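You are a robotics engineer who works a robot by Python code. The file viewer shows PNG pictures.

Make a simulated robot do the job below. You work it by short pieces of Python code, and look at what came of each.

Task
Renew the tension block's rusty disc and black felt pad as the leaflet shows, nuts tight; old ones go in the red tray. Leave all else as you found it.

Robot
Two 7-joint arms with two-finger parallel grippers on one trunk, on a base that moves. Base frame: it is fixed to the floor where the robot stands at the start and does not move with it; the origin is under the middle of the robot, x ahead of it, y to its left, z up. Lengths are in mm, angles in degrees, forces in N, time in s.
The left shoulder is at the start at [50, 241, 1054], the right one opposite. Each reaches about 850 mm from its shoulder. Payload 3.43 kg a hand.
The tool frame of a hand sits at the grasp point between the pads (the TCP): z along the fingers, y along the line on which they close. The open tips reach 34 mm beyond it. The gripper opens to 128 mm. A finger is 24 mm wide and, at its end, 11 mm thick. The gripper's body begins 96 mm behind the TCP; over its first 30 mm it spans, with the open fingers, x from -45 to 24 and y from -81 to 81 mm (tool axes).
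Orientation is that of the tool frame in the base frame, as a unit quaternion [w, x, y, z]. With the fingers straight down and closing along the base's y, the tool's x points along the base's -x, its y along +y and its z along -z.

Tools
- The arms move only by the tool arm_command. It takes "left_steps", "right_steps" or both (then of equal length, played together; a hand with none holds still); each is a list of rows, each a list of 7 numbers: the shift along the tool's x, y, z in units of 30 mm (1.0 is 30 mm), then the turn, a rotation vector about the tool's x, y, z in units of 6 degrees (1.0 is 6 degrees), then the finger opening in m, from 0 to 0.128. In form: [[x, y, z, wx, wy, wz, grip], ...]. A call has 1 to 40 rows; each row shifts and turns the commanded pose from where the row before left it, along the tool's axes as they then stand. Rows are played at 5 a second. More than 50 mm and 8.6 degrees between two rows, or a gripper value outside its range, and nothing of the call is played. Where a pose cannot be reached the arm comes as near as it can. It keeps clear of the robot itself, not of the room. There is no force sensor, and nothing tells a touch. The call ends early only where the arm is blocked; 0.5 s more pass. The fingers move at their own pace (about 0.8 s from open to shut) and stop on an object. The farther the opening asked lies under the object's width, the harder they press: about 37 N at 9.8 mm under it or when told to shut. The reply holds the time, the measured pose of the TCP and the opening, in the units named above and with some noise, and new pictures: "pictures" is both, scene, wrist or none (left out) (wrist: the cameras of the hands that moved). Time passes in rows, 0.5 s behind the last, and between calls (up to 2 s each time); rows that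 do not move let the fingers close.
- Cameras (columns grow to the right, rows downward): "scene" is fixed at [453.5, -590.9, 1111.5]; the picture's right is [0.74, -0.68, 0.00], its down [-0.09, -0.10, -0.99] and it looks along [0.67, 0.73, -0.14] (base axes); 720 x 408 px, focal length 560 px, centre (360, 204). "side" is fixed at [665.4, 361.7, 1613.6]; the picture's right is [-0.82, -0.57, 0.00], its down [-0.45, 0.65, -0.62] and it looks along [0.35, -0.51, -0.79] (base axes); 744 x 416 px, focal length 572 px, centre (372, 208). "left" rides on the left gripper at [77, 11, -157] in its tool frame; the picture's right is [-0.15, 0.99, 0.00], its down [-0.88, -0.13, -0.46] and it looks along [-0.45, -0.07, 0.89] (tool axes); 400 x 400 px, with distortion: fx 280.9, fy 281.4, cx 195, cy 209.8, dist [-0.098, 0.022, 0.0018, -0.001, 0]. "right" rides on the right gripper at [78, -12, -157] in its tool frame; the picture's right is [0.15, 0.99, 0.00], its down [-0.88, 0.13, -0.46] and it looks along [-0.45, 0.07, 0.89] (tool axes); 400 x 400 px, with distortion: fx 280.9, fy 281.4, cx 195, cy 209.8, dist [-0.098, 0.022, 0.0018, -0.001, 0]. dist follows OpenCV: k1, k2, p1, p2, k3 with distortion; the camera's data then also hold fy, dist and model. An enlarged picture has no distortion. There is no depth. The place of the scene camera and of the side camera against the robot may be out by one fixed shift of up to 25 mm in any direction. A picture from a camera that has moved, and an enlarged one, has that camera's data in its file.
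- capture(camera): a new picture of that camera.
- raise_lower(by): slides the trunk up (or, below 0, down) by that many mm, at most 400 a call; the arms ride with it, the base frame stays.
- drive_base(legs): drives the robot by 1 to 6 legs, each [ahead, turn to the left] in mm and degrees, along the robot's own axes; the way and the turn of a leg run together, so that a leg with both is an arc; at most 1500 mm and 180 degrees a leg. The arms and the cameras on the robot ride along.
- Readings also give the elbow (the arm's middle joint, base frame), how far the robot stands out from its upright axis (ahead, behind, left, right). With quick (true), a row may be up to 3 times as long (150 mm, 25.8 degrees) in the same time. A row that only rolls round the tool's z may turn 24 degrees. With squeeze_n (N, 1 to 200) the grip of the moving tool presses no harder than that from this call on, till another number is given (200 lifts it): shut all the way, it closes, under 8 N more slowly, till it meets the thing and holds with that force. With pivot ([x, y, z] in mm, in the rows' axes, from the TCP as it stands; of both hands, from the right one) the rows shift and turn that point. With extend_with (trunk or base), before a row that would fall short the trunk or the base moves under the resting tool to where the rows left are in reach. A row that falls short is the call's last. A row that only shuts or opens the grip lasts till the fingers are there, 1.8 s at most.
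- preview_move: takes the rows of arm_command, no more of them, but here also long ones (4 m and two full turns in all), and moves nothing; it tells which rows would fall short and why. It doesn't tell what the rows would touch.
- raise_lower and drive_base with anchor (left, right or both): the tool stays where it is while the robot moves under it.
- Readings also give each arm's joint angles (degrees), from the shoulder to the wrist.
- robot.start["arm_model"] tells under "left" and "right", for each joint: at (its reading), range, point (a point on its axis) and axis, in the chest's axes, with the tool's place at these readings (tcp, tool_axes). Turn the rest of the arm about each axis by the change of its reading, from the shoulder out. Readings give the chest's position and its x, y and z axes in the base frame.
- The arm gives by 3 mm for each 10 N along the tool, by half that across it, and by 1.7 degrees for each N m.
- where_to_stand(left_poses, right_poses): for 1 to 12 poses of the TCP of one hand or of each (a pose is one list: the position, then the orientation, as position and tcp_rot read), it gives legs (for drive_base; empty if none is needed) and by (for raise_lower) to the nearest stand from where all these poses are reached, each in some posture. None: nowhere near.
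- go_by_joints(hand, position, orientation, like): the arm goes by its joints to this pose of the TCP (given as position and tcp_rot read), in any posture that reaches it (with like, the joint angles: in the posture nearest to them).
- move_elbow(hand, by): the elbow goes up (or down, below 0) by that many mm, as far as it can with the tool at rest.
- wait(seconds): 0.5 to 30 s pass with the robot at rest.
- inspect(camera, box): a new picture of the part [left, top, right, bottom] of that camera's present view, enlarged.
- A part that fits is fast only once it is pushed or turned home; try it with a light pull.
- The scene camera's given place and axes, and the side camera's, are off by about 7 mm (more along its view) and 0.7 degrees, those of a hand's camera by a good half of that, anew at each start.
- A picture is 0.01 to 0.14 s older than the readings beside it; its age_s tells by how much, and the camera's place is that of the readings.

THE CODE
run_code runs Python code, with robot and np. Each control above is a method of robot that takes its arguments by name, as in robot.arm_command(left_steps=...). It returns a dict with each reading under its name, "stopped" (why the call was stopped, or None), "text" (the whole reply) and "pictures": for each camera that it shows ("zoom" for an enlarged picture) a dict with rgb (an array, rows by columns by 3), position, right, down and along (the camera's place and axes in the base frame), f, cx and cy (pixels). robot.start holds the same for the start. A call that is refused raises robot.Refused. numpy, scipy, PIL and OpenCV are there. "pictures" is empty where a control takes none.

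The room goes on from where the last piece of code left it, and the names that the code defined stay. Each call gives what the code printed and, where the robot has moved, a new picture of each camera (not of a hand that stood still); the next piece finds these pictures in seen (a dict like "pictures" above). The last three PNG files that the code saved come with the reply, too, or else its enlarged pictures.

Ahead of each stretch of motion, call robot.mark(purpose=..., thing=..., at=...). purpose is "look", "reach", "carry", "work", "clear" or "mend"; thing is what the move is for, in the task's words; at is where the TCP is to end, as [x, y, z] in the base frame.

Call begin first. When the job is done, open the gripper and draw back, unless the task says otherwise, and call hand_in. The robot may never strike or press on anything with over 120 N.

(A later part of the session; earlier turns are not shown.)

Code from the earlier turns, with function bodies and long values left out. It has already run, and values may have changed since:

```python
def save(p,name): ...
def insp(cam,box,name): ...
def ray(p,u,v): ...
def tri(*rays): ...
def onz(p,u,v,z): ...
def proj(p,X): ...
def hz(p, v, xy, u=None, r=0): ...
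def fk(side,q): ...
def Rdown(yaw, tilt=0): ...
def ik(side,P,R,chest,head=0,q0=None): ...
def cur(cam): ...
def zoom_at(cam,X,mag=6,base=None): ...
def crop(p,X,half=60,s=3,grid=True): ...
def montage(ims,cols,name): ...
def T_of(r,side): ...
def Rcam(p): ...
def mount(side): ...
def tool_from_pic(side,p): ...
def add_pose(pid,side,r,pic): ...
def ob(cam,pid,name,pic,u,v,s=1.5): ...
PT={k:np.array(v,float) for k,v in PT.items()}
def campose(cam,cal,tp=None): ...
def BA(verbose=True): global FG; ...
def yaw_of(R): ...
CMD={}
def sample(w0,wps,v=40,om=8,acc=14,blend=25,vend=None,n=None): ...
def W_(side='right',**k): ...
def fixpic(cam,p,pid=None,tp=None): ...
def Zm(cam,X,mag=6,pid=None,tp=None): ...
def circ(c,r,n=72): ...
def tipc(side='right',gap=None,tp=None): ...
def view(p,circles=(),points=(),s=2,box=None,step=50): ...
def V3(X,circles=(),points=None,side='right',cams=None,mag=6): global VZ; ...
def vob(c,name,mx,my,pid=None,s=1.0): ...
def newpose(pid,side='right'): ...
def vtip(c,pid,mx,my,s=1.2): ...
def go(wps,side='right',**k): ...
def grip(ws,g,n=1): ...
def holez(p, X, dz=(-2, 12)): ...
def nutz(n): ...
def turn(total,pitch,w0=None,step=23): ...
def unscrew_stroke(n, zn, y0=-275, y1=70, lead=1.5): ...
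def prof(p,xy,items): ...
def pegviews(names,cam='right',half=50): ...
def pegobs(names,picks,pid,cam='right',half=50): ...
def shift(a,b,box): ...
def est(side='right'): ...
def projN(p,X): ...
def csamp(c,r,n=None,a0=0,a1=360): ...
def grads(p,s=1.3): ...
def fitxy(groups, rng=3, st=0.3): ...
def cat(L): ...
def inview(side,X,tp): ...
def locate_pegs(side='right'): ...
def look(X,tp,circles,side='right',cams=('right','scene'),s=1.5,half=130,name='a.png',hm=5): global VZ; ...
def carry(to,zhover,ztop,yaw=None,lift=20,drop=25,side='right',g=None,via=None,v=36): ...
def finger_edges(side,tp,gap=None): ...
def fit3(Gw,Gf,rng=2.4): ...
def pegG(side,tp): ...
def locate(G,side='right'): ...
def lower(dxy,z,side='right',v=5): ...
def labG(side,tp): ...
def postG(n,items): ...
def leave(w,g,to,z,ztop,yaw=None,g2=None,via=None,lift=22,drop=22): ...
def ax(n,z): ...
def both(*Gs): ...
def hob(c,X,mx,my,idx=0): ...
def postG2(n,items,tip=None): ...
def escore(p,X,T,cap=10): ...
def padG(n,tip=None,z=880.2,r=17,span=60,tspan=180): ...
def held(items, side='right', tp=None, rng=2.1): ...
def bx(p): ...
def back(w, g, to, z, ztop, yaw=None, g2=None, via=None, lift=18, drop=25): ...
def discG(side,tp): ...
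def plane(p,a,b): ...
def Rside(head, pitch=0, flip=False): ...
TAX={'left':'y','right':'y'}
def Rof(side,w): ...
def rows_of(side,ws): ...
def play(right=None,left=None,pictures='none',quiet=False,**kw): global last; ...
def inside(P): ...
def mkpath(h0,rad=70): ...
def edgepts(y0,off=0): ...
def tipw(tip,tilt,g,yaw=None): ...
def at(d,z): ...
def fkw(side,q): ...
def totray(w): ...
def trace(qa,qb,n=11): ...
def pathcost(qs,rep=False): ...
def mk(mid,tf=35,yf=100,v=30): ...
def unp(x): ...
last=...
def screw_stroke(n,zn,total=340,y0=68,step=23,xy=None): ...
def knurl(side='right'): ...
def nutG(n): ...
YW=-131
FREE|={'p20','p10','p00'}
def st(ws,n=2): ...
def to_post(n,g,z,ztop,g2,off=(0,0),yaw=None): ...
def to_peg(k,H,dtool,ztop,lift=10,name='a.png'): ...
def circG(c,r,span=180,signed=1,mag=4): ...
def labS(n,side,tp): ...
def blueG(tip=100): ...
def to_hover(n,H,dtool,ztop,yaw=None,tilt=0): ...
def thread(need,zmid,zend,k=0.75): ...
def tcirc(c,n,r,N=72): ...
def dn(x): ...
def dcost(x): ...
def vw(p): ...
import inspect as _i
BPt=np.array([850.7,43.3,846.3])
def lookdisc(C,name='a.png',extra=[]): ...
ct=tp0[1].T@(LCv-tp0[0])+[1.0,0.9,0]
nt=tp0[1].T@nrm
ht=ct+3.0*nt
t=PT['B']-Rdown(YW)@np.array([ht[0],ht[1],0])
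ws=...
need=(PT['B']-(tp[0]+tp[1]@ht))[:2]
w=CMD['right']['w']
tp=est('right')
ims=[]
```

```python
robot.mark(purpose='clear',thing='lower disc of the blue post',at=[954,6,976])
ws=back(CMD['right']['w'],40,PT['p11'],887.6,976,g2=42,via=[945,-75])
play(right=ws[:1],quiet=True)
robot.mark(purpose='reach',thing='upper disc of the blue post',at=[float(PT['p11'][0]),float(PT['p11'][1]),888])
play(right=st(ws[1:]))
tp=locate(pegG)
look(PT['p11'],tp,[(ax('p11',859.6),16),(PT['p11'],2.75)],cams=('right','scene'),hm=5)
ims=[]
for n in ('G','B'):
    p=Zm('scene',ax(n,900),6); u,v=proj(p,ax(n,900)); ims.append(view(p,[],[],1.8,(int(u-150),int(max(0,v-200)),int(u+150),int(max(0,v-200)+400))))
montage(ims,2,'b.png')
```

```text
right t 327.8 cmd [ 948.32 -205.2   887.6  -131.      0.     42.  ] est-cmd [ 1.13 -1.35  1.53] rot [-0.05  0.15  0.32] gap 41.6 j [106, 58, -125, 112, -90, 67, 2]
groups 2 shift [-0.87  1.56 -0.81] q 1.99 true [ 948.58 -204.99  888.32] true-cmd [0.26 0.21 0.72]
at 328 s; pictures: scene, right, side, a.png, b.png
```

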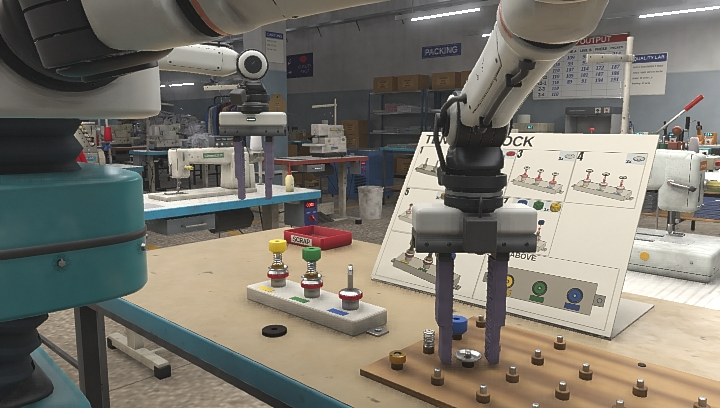

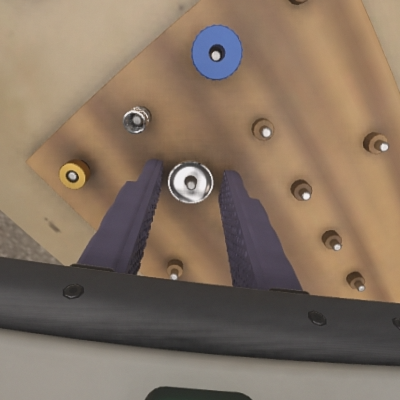

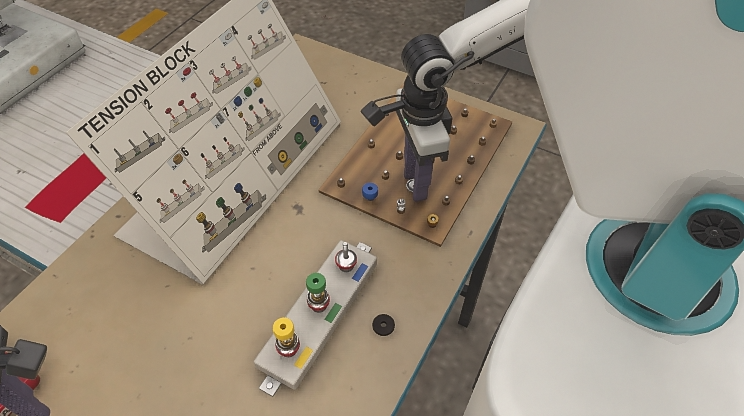

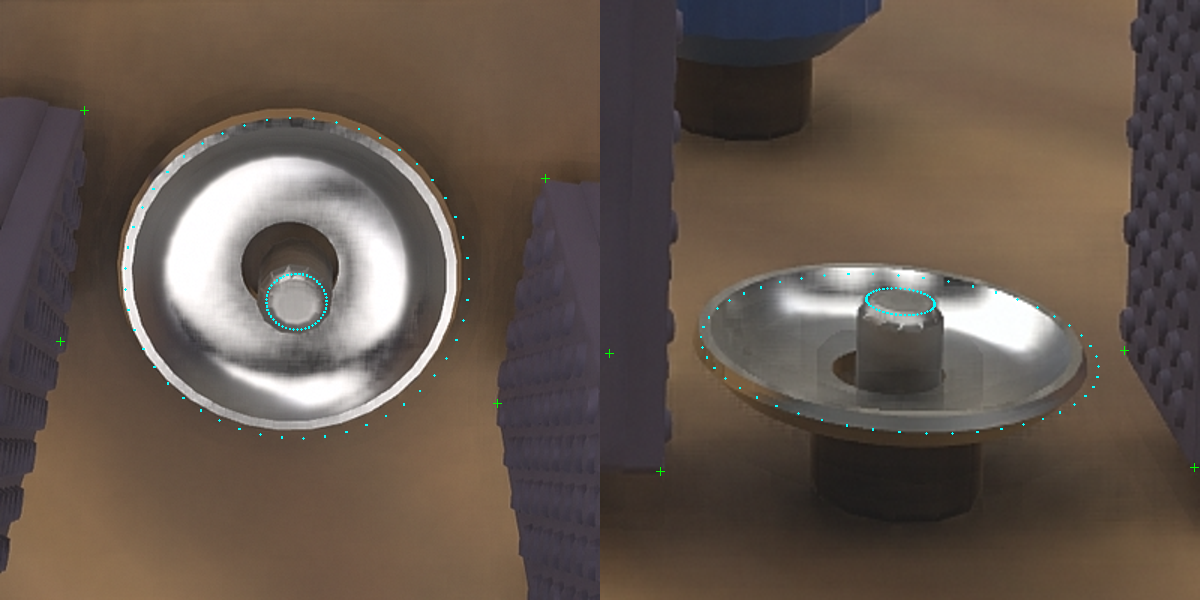

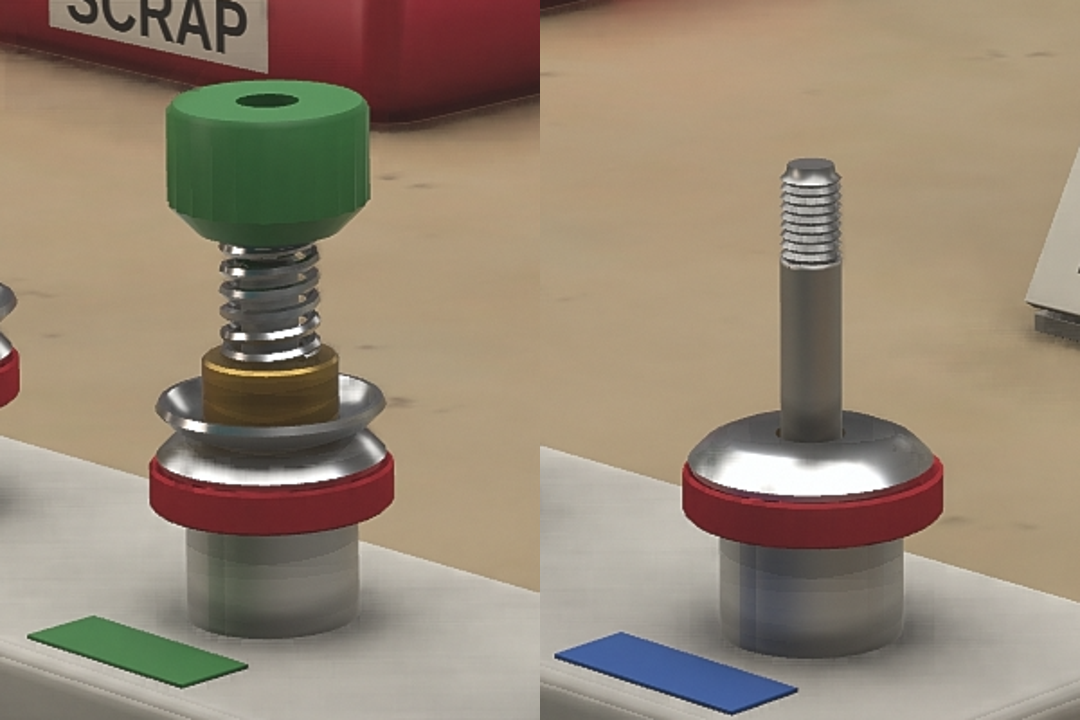

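```python
HD=tp[0][2]-856.1; print('HD',HD)
play(right=[W_(g=23),W_(g=23)])
tp=est('right'); dD=held([(HD-3.6,16,70)],tp=tp); dt=tp[1].T@dD
look(PT['p11'],tp,[(tp[0]+dD+[0,0,-HD+1],4.5),(tp[0]+dD+[0,0,-HD+3.6],16)],cams=('right','scene'),hm=5)
```

```text
HD 32.21822862907152
right t 328.8 cmd [ 948.32 -205.2   887.6  -131.      0.     23.  ] est-cmd [ 1.18 -1.38  1.52] rot [-0.04  0.15  0.31] gap 30.6 j [106, 58, -125, 112, -90, 67, 2]
held offset [0.35 0.39 0.  ] tool [ 0.52  0.01 -0.  ] q 2.48
at 329 s; pictures: scene, right, side, a.png
```

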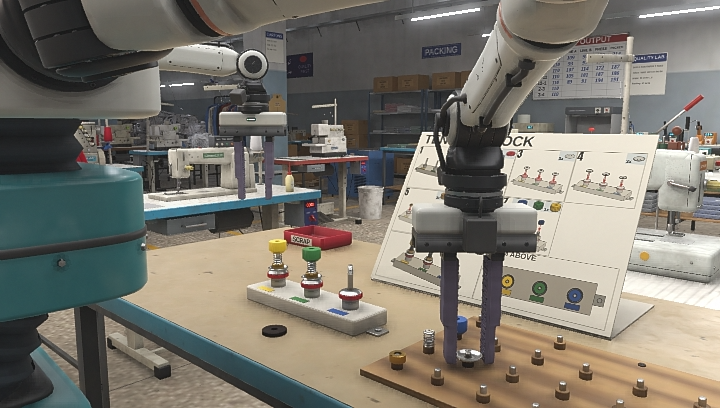

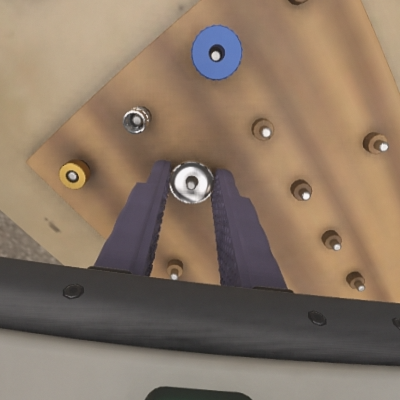

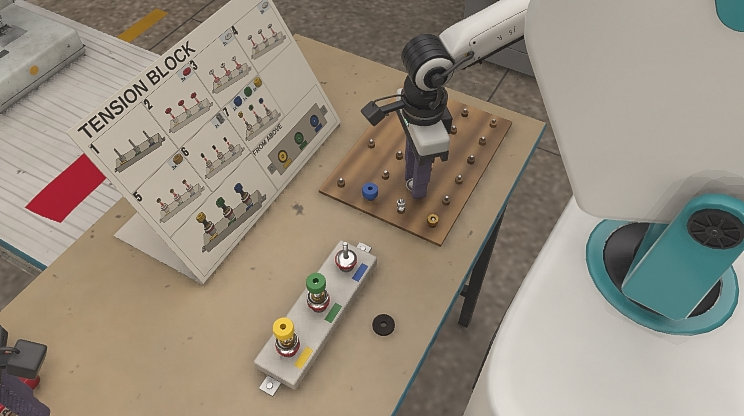

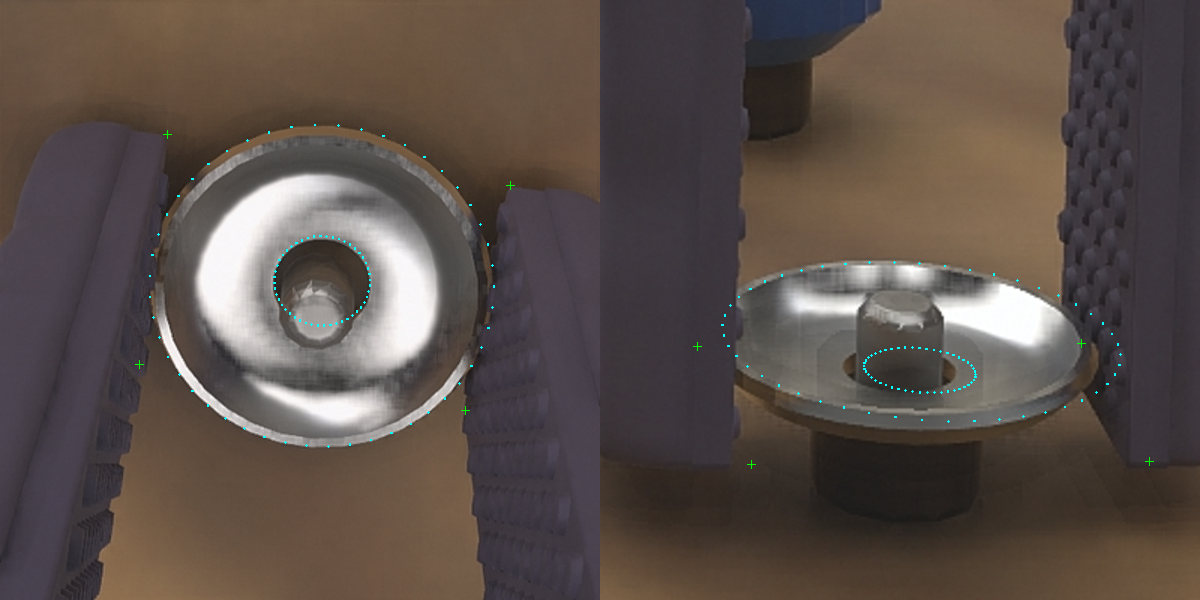

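```python
robot.mark(purpose='carry',thing='upper disc of the blue post',at=[949.5,0.3,923])
play(right=st(to_hover('B',HD,dt,972)))
FREE.add('p11')
tp=locate(blueG(100)); dD=held([(HD-1,4.5,90)],tp=tp)
need=(PT['B']-tp[0]-dD)[:2]; print('need',need,'above',tp[0][2]-HD-926.9)
look(ax('B',926.9),tp,[(ax('B',926.9),3),(tp[0]+dD+[0,0,-HD+1],4.5)],cams=('right','scene'),hm=6)
```

```text
right t 331.9 cmd [ 949.24   -0.09  960.92 -131.      0.     23.  ] est-cmd [-0.31 -0.56  0.47] rot [-0.    0.23  0.21] gap 30.6 j [109, 26, -114, 107, -77, 72, 26]
groups 2 shift [-0.04 -0.39  0.93] q 3.71 true [948.89  -1.04 962.32] true-cmd [-0.34 -0.95  1.4 ]
held offset [0.19 0.1  0.  ] tool [ 0.2   0.07 -0.  ] q 2.69
need [0.51 1.23] above 3.2021831418560396
at 332 s; pictures: scene, right, side, a.png
```

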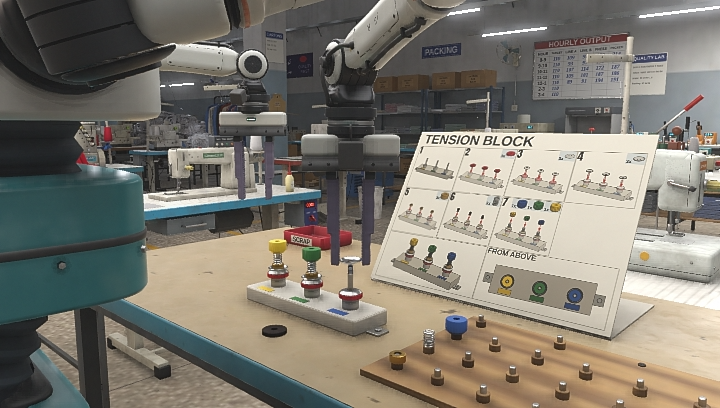

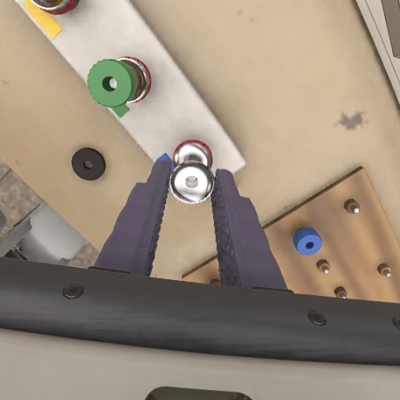

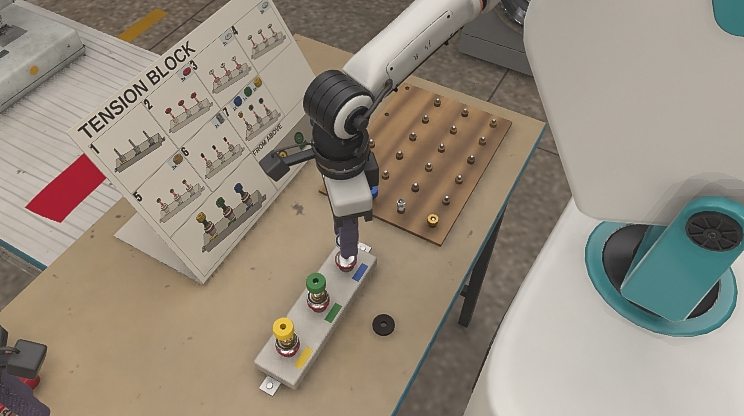

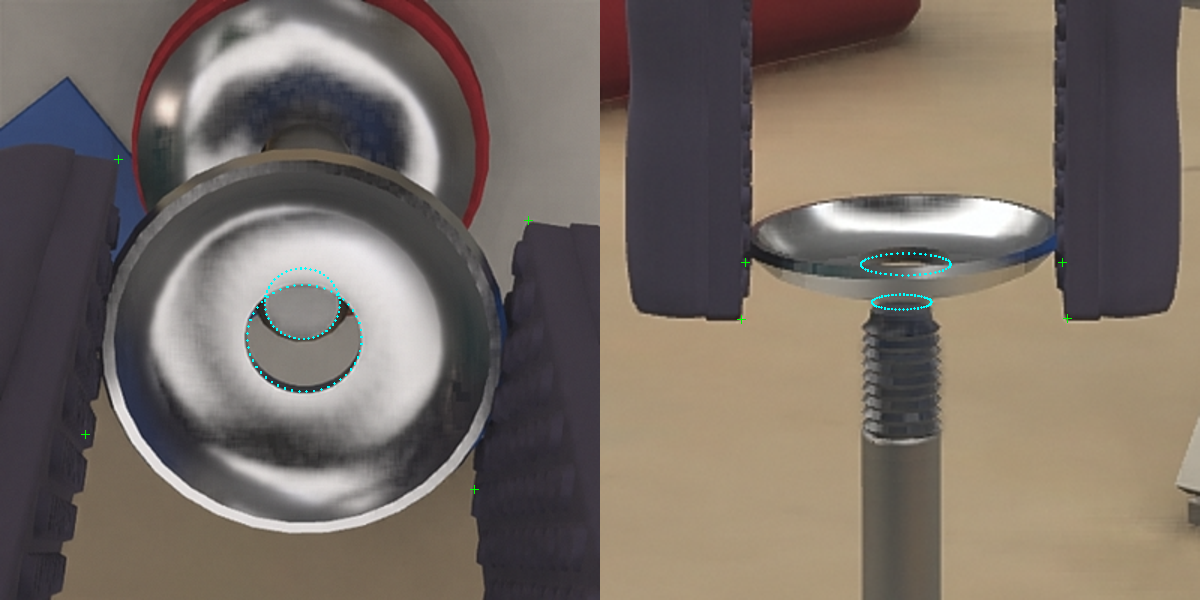

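```python
thread(need,951,922.4)
tp=locate(blueG(100)); print('above seat',tp[0][2]-HD-890.6)
look(ax('B',892),tp,[(ax('B',894.1),16)],cams=('right','scene'),hm=5)
```

```text
lag on the post 0.1 gap 30.6
right t 334.7 cmd [ 949.62    0.83  922.4  -131.      0.     23.  ] est-cmd [ 0.76 -2.66  0.24] rot [-0.01  0.1   0.27] gap 30.6 j [105, 25, -116, 106, -81, 68, 28]
groups 2 shift [-0.64  1.38  0.63] q 3.64 true [949.74  -0.44 923.27] true-cmd [ 0.12 -1.28  0.87]
above seat 0.45399443655094274
at 335 s; pictures: scene, right, side, a.png
```

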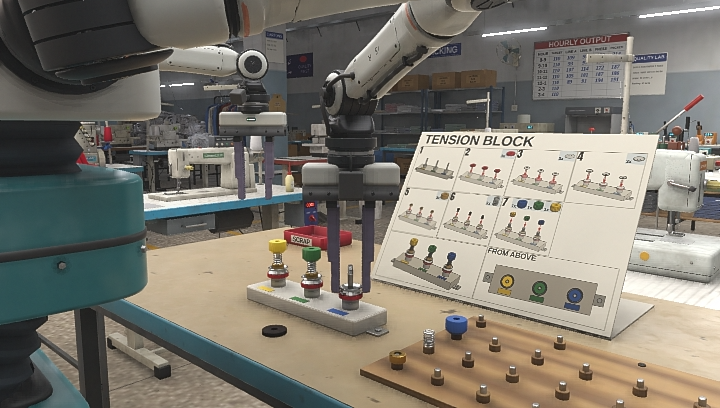

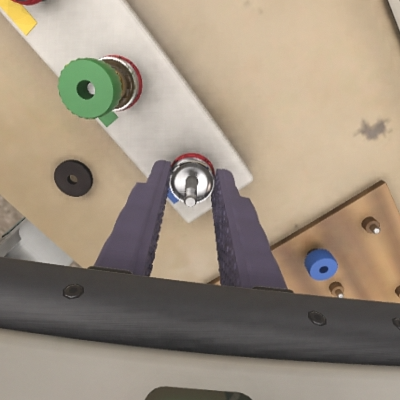

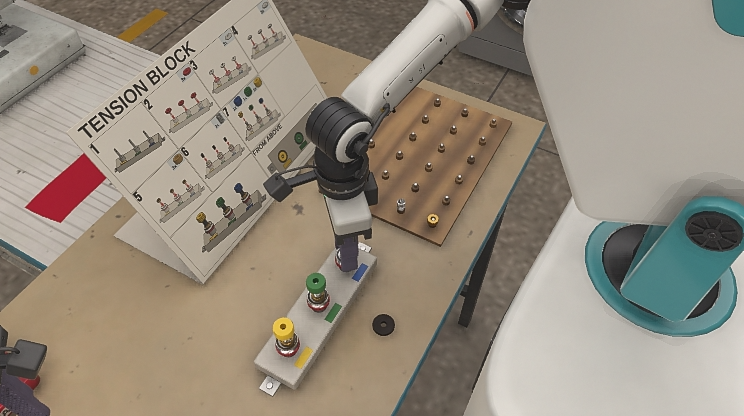

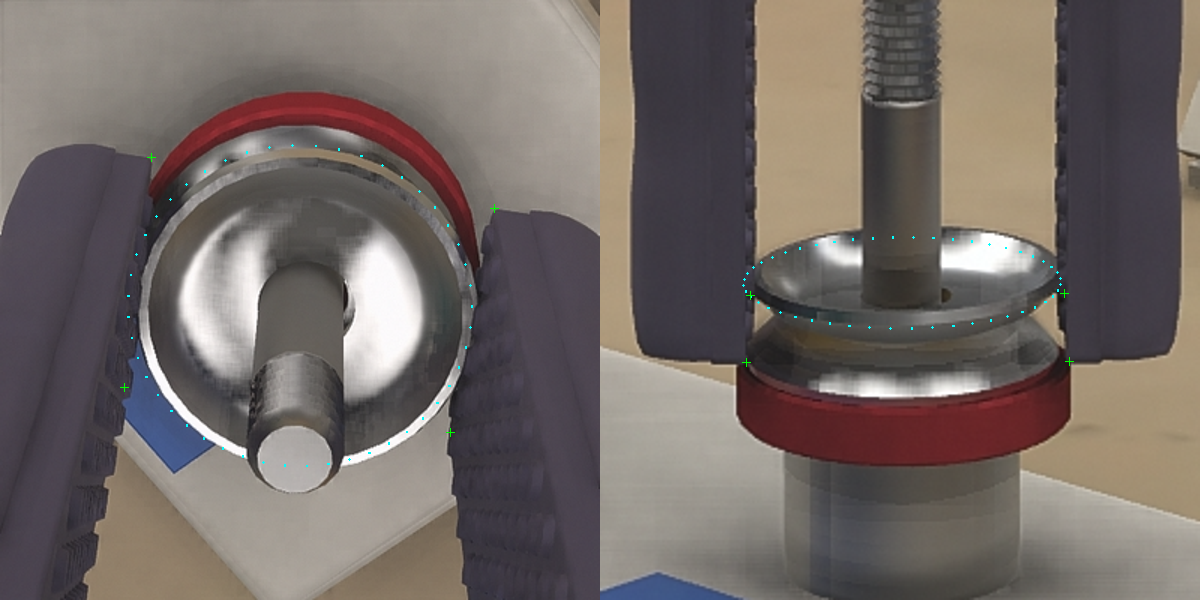

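```python
robot.mark(purpose='clear',thing='upper disc of the blue post',at=[950,1,976])
ws=back(CMD['right']['w'],40,PT['p00'],893.3,976,g2=30,via=[925,-60])
play(right=ws[:1],quiet=True)
robot.mark(purpose='reach',thing='brass spacer',at=[float(PT['p00'][0]),float(PT['p00'][1]),894])
play(right=st(ws[1:]))
tp=locate(pegG)
look(PT['p00'],tp,[(ax('p00',865),9.5),(PT['p00'],2.75)],cams=('right','scene'),hm=5)
```

```text
right t 338.4 cmd [ 883.93 -155.83  893.3  -131.      0.     30.  ] est-cmd [ 0.17 -1.2   1.04] rot [0.19 0.01 0.35] gap 30.6 j [105, 59, -123, 127, -96, 69, 19]
groups 1 shift [-0.14  0.4  -0.5 ] q 2.6 true [ 883.96 -156.63  893.85] true-cmd [ 0.04 -0.81  0.55]
at 338 s; pictures: scene, right, side, a.png
```

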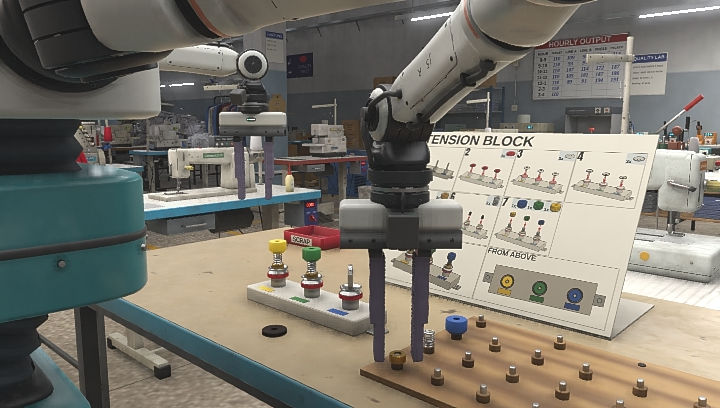

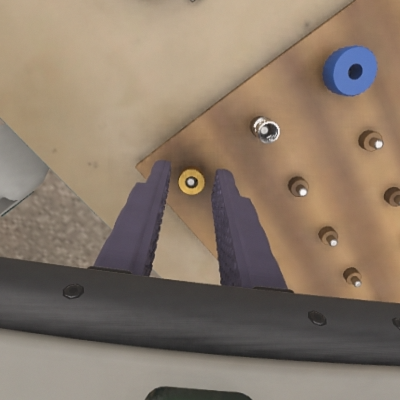

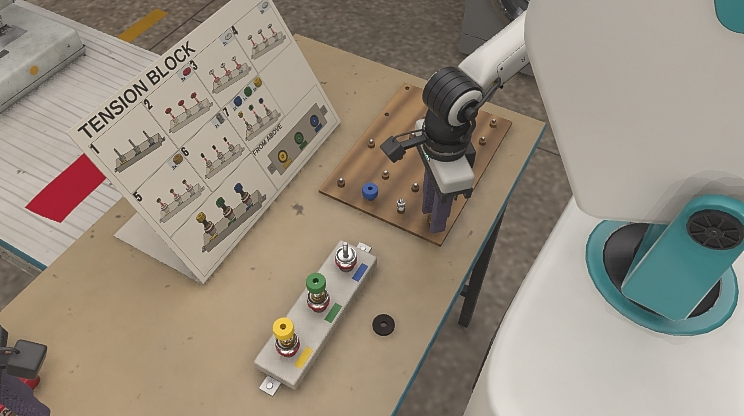

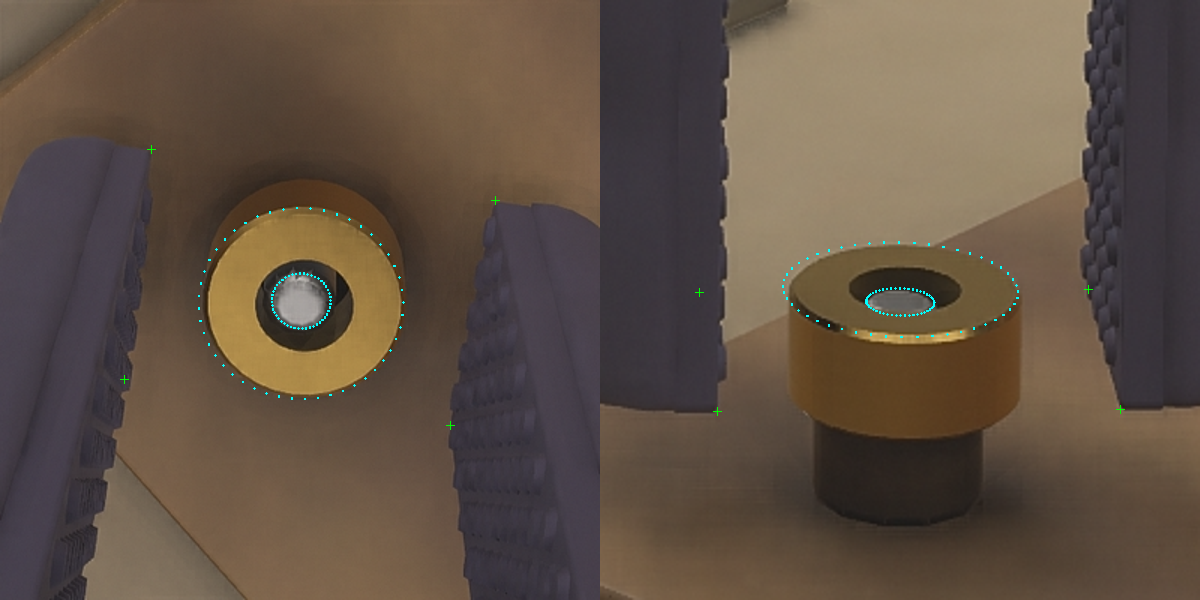

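```python
HS=tp[0][2]-856.1; print('HS',HS)
play(right=[W_(g=14),W_(g=14)])
tp=est('right'); dS=held([(HS-8.9,4.55,90)],tp=tp); dt=tp[1].T@dS
assert 16<last['right_finger_gap']<20
robot.mark(purpose='carry',thing='brass spacer',at=[949.5,0.3,929.6])
play(right=st(to_hover('B',HS,dt,978)))
FREE.add('p00')
tp=locate(blueG(0)); dS=held([(HS-8.9,4.55,90)],tp=tp)
need=(PT['B']-tp[0]-dS)[:2]; print('need',need,'above',tp[0][2]-HS-926.9)
look(ax('B',926.9),tp,[(ax('B',926.9),3),(tp[0]+dS+[0,0,-HS+8.9],4.55),(tp[0]+dS+[0,0,-HS],9.3),(ax('B',894.1),15.8)],cams=('right','scene'),hm=6)
```

```text
HS 37.745256863448844
right t 339.4 cmd [ 883.93 -155.83  893.3  -131.      0.     14.  ] est-cmd [ 0.27 -1.19  0.99] rot [0.2  0.02 0.34] gap 18.3 j [105, 59, -123, 127, -96, 69, 19]
held offset [0.18 0.28 0.  ] tool [ 0.33 -0.05  0.  ] q 3.45
right t 342.5 cmd [ 949.41    0.01  966.45 -131.      0.     14.  ] est-cmd [-0.08 -0.83  1.35] rot [-0.    0.13  0.42] gap 18.3 j [107, 27, -110, 107, -78, 75, 27]
groups 1 shift [ 0.16 -0.04 -0.35] q 3.17 true [949.49  -0.86 967.45] true-cmd [ 0.08 -0.87  1.01]
held offset [0.18 0.28 0.  ] tool [ 0.33 -0.05 -0.  ] q 3.44
need [-0.08  0.87] above 2.8063642006267173
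at 343 s; pictures: scene, right, side, a.png
```

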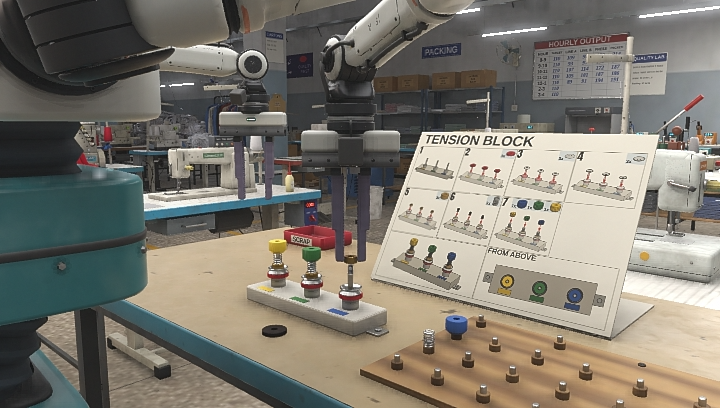

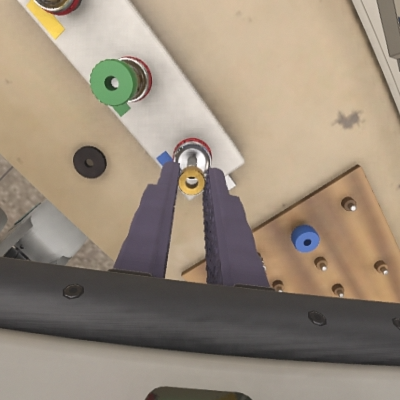

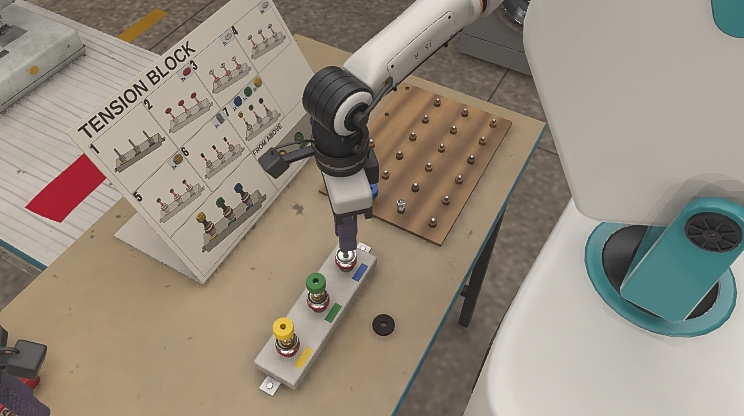

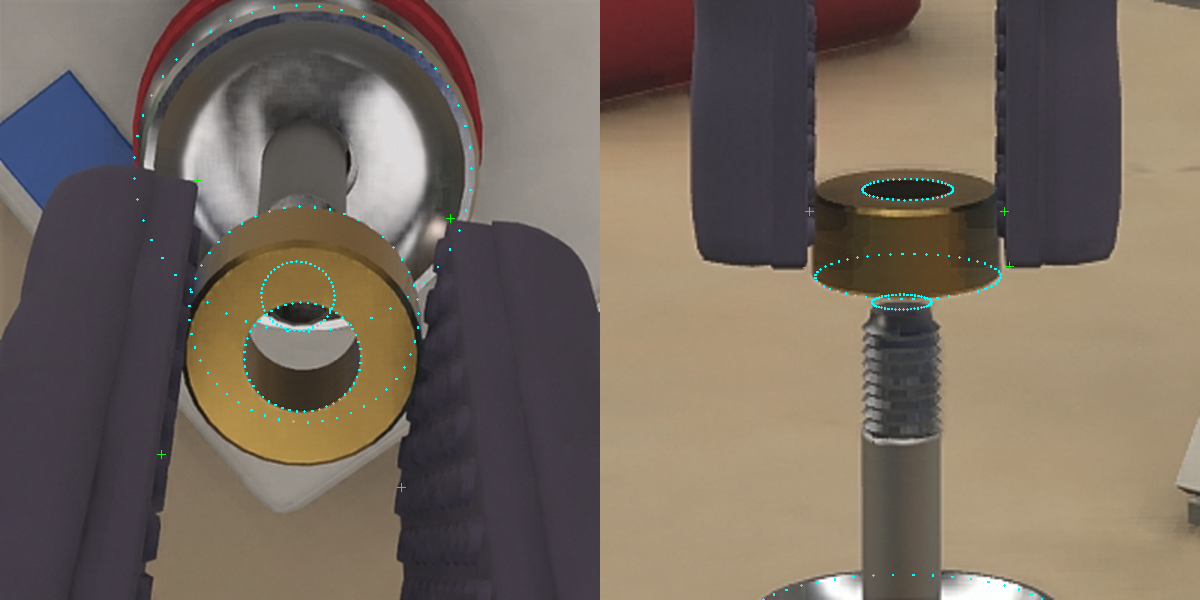

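```python
thread(np.array([0.1,1.2]),955,928.8,k=0.85)
tp=locate(blueG(100)); print('above seat',tp[0][2]-HS-891.7)
look(ax('B',897),tp,[(ax('B',900.7),9.3)],cams=('right','scene'),hm=5)
```

```text
lag on the post 0.1 gap 18.3
right t 345.3 cmd [ 949.49    1.03  928.8  -131.      0.     14.  ] est-cmd [-0.45 -1.61  0.33] rot [-0.    0.09  0.44] gap 18.3 j [103, 26, -113, 106, -83, 70, 28]
groups 2 shift [-0.37  0.44  0.64] q 3.15 true [948.68  -0.14 929.77] true-cmd [-0.82 -1.18  0.97]
above seat 0.3244408768703124
at 345 s; pictures: scene, right, side, a.png
```

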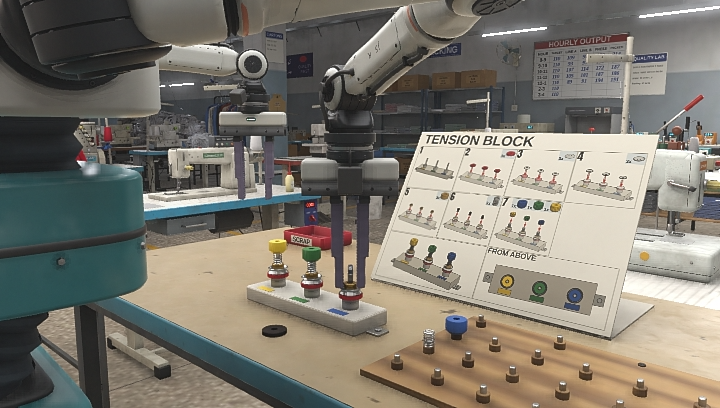

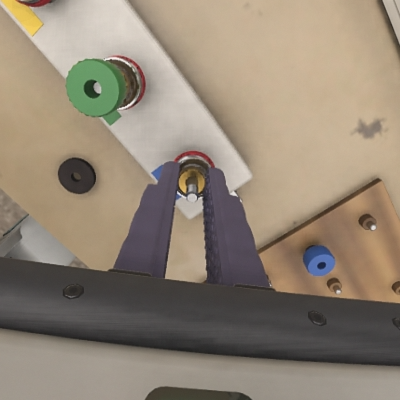

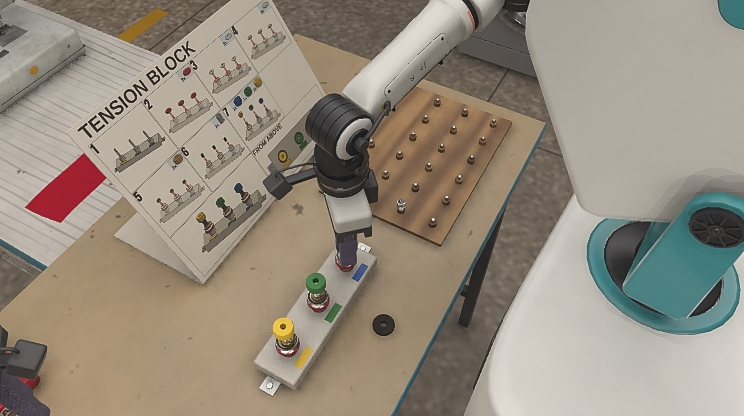

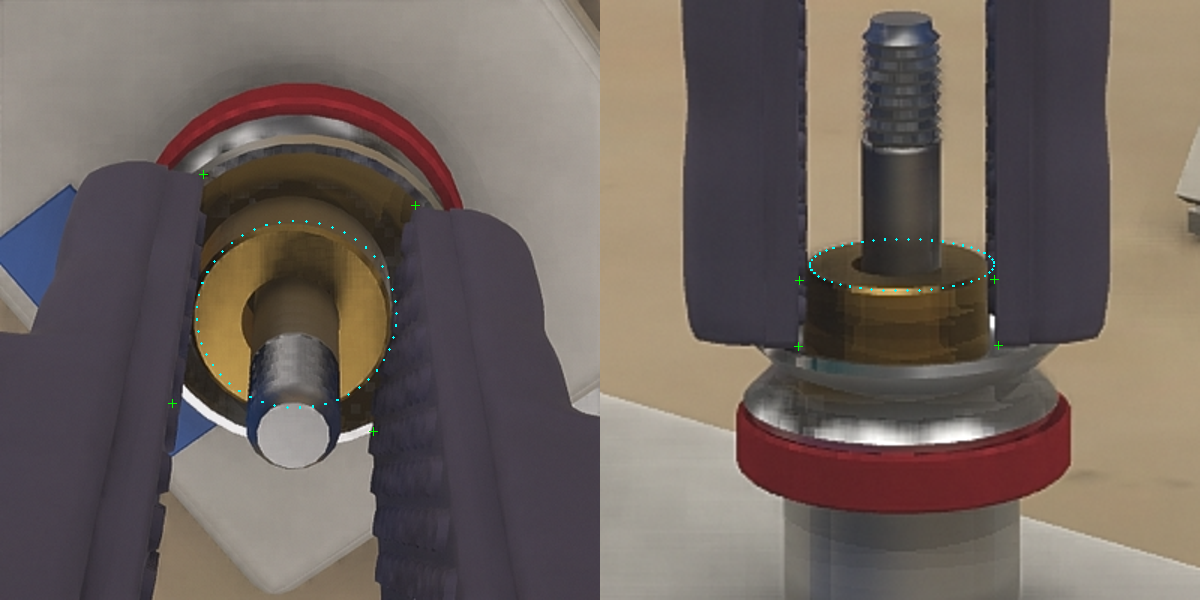

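```python
robot.mark(purpose='clear',thing='brass spacer',at=[950,1,976])
ws=back(CMD['right']['w'],29,PT['p10']+[0,0.5,0],897.8,976,g2=27,via=[946,-60])
play(right=ws[:1],quiet=True)
robot.mark(purpose='reach',thing='spring',at=[float(PT['p10'][0]),float(PT['p10'][1]),898.5])
play(right=st(ws[1:]))
tp=locate(pegG)
look(ax('p10',866),tp,[(ax('p10',873.8),6.7),(PT['p10'],2.75)],cams=('right','scene'),hm=5)
```

```text
right t 349.1 cmd [ 943.5  -150.05  897.8  -131.      0.     27.  ] est-cmd [-0.19 -1.87  0.5 ] rot [-0.03  0.09  0.3 ] gap 27.1 j [103, 52, -120, 114, -90, 69, 12]
groups 2 shift [ 0.01  0.62 -0.53] q 2.39 true [ 943.33 -151.3   897.77] true-cmd [-0.17 -1.25 -0.03]
at 349 s; pictures: scene, right, side, a.png
```

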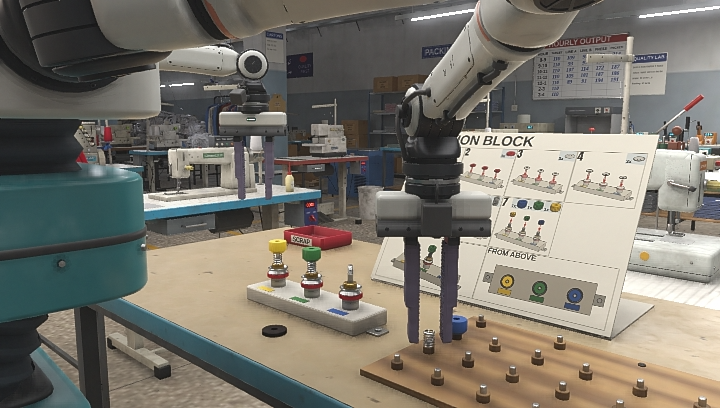

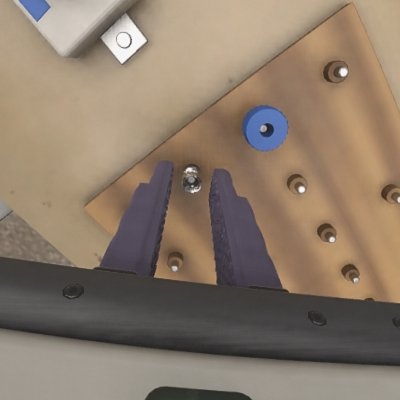

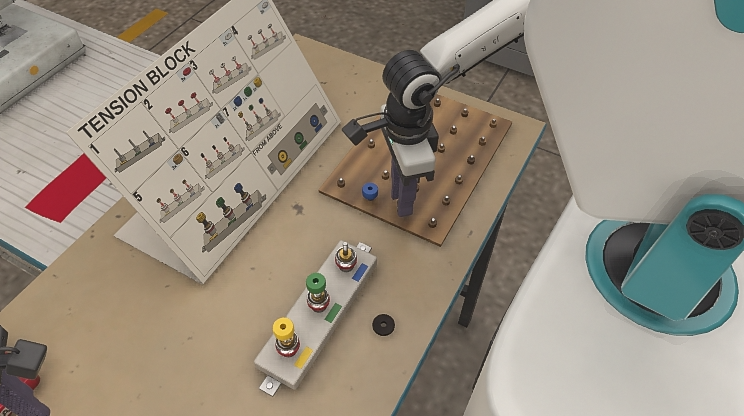

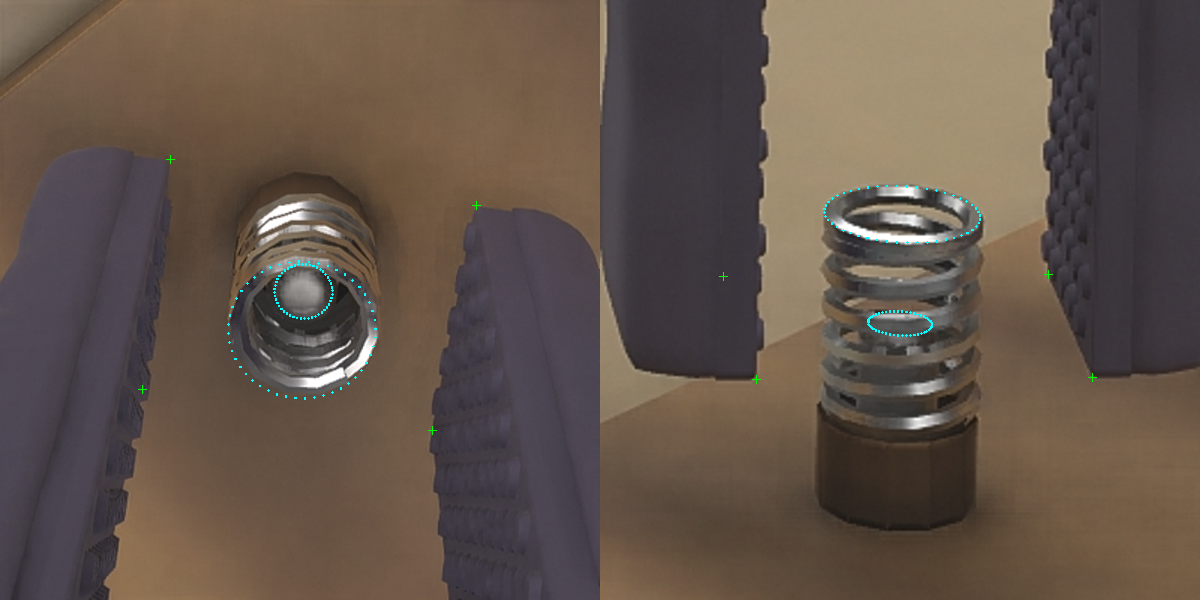

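```python
HP=tp[0][2]-856.1; print('HP',HP)
play(right=[W_(g=10),W_(g=10)])
tp=est('right'); dP=held([(HP-17.6,6.7,70)],tp=tp); dt=tp[1].T@dP
assert 11<last['right_finger_gap']<15
robot.mark(purpose='carry',thing='spring',at=[949.5,0.3,942.4])
play(right=st(to_hover('B',HP,dt-Rdown(YW).T@np.array([0.2,0.9,0]),982)))
FREE.add('p10')
tp=locate(blueG(0)); dP=held([(HP-17.6,6.7,70)],tp=tp)
need=(PT['B']-tp[0]-dP)[:2]; print('need',need,'above',tp[0][2]-HP-926.9)
look(ax('B',930),tp,[(ax('B',926.9),3),(tp[0]+dP+[0,0,-HP+17.6],6.7),(tp[0]+dP+[0,0,-HP],6.7),(ax('B',900.7),9.3)],cams=('right','scene'),hm=6)
```

```text
HP 41.6728063349816
right t 350.1 cmd [ 943.5  -150.05  897.8  -131.      0.     10.  ] est-cmd [-0.17 -1.86  0.59] rot [-0.02  0.08  0.3 ] gap 13.6 j [103, 52, -120, 114, -90, 69, 12]
held offset [1.92 2.27 0.  ] tool [ 2.97 -0.02 -0.  ] q 2.0
right t 353.0 cmd [ 947.86   -1.06  970.37 -131.      0.     10.  ] est-cmd [-0.28 -0.34 -0.53] rot [ 0.   -0.03  0.39] gap 13.6 j [108, 27, -110, 107, -78, 74, 27]
groups 1 shift [0.11 0.41 0.37] q 3.38 true [947.69  -0.99 970.21] true-cmd [-0.17  0.07 -0.16]
held offset [0.67 0.88 0.  ] tool [ 1.11 -0.07  0.  ] q 1.88
need [1.23 0.4 ] above 1.6350663596477943
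at 353 s; pictures: scene, right, side, a.png
```

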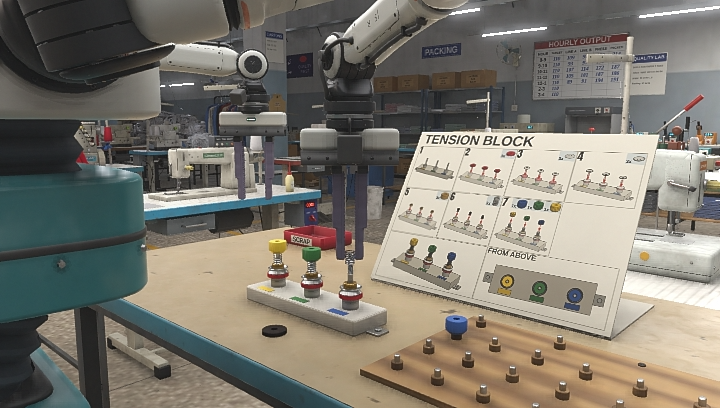

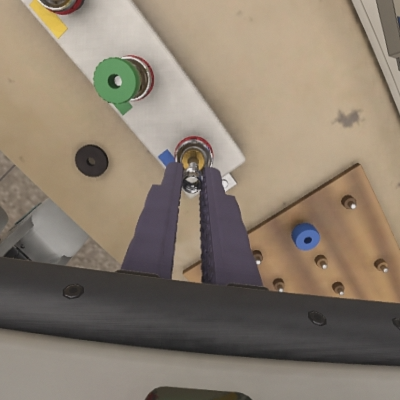

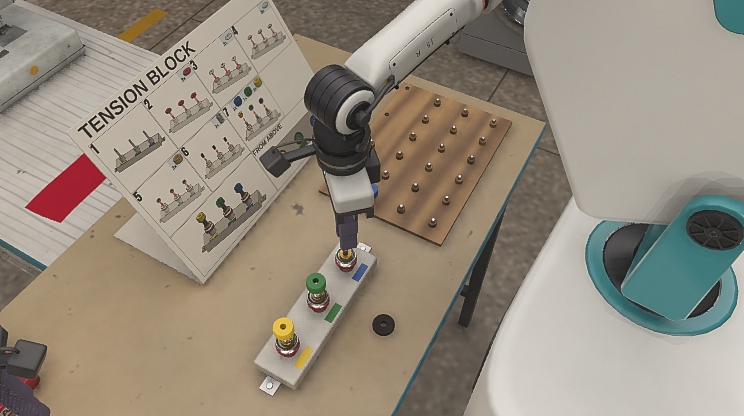

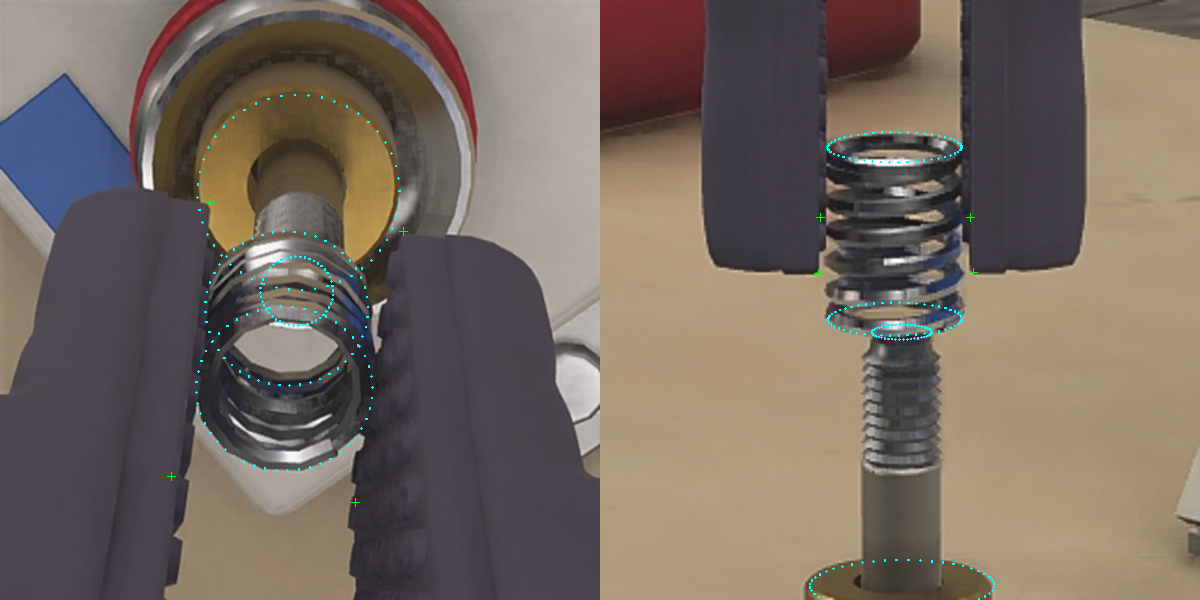

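```python
thread(np.array([1.25,0.5]),959,942.0,k=0.9)
tp=locate(blueG(100)); print('above seat',tp[0][2]-HP-900.7)
look(ax('B',910),tp,[(ax('B',900.7),6.7),(ax('B',918.4),6.7)],cams=('right','scene'),hm=5)
```

```text
lag on the post 0.3 gap 13.6
right t 355.6 cmd [ 948.98   -0.61  942.   -131.      0.     10.  ] est-cmd [ 0.03 -1.25 -0.  ] rot [-0.13  0.06  0.31] gap 13.6 j [105, 27, -112, 107, -81, 72, 28]
groups 2 shift [-0.32  0.52  0.51] q 3.82 true [948.69  -1.34 942.51] true-cmd [-0.29 -0.73  0.51]
above seat 0.1345418127331186
at 356 s; pictures: scene, right, side, a.png
```

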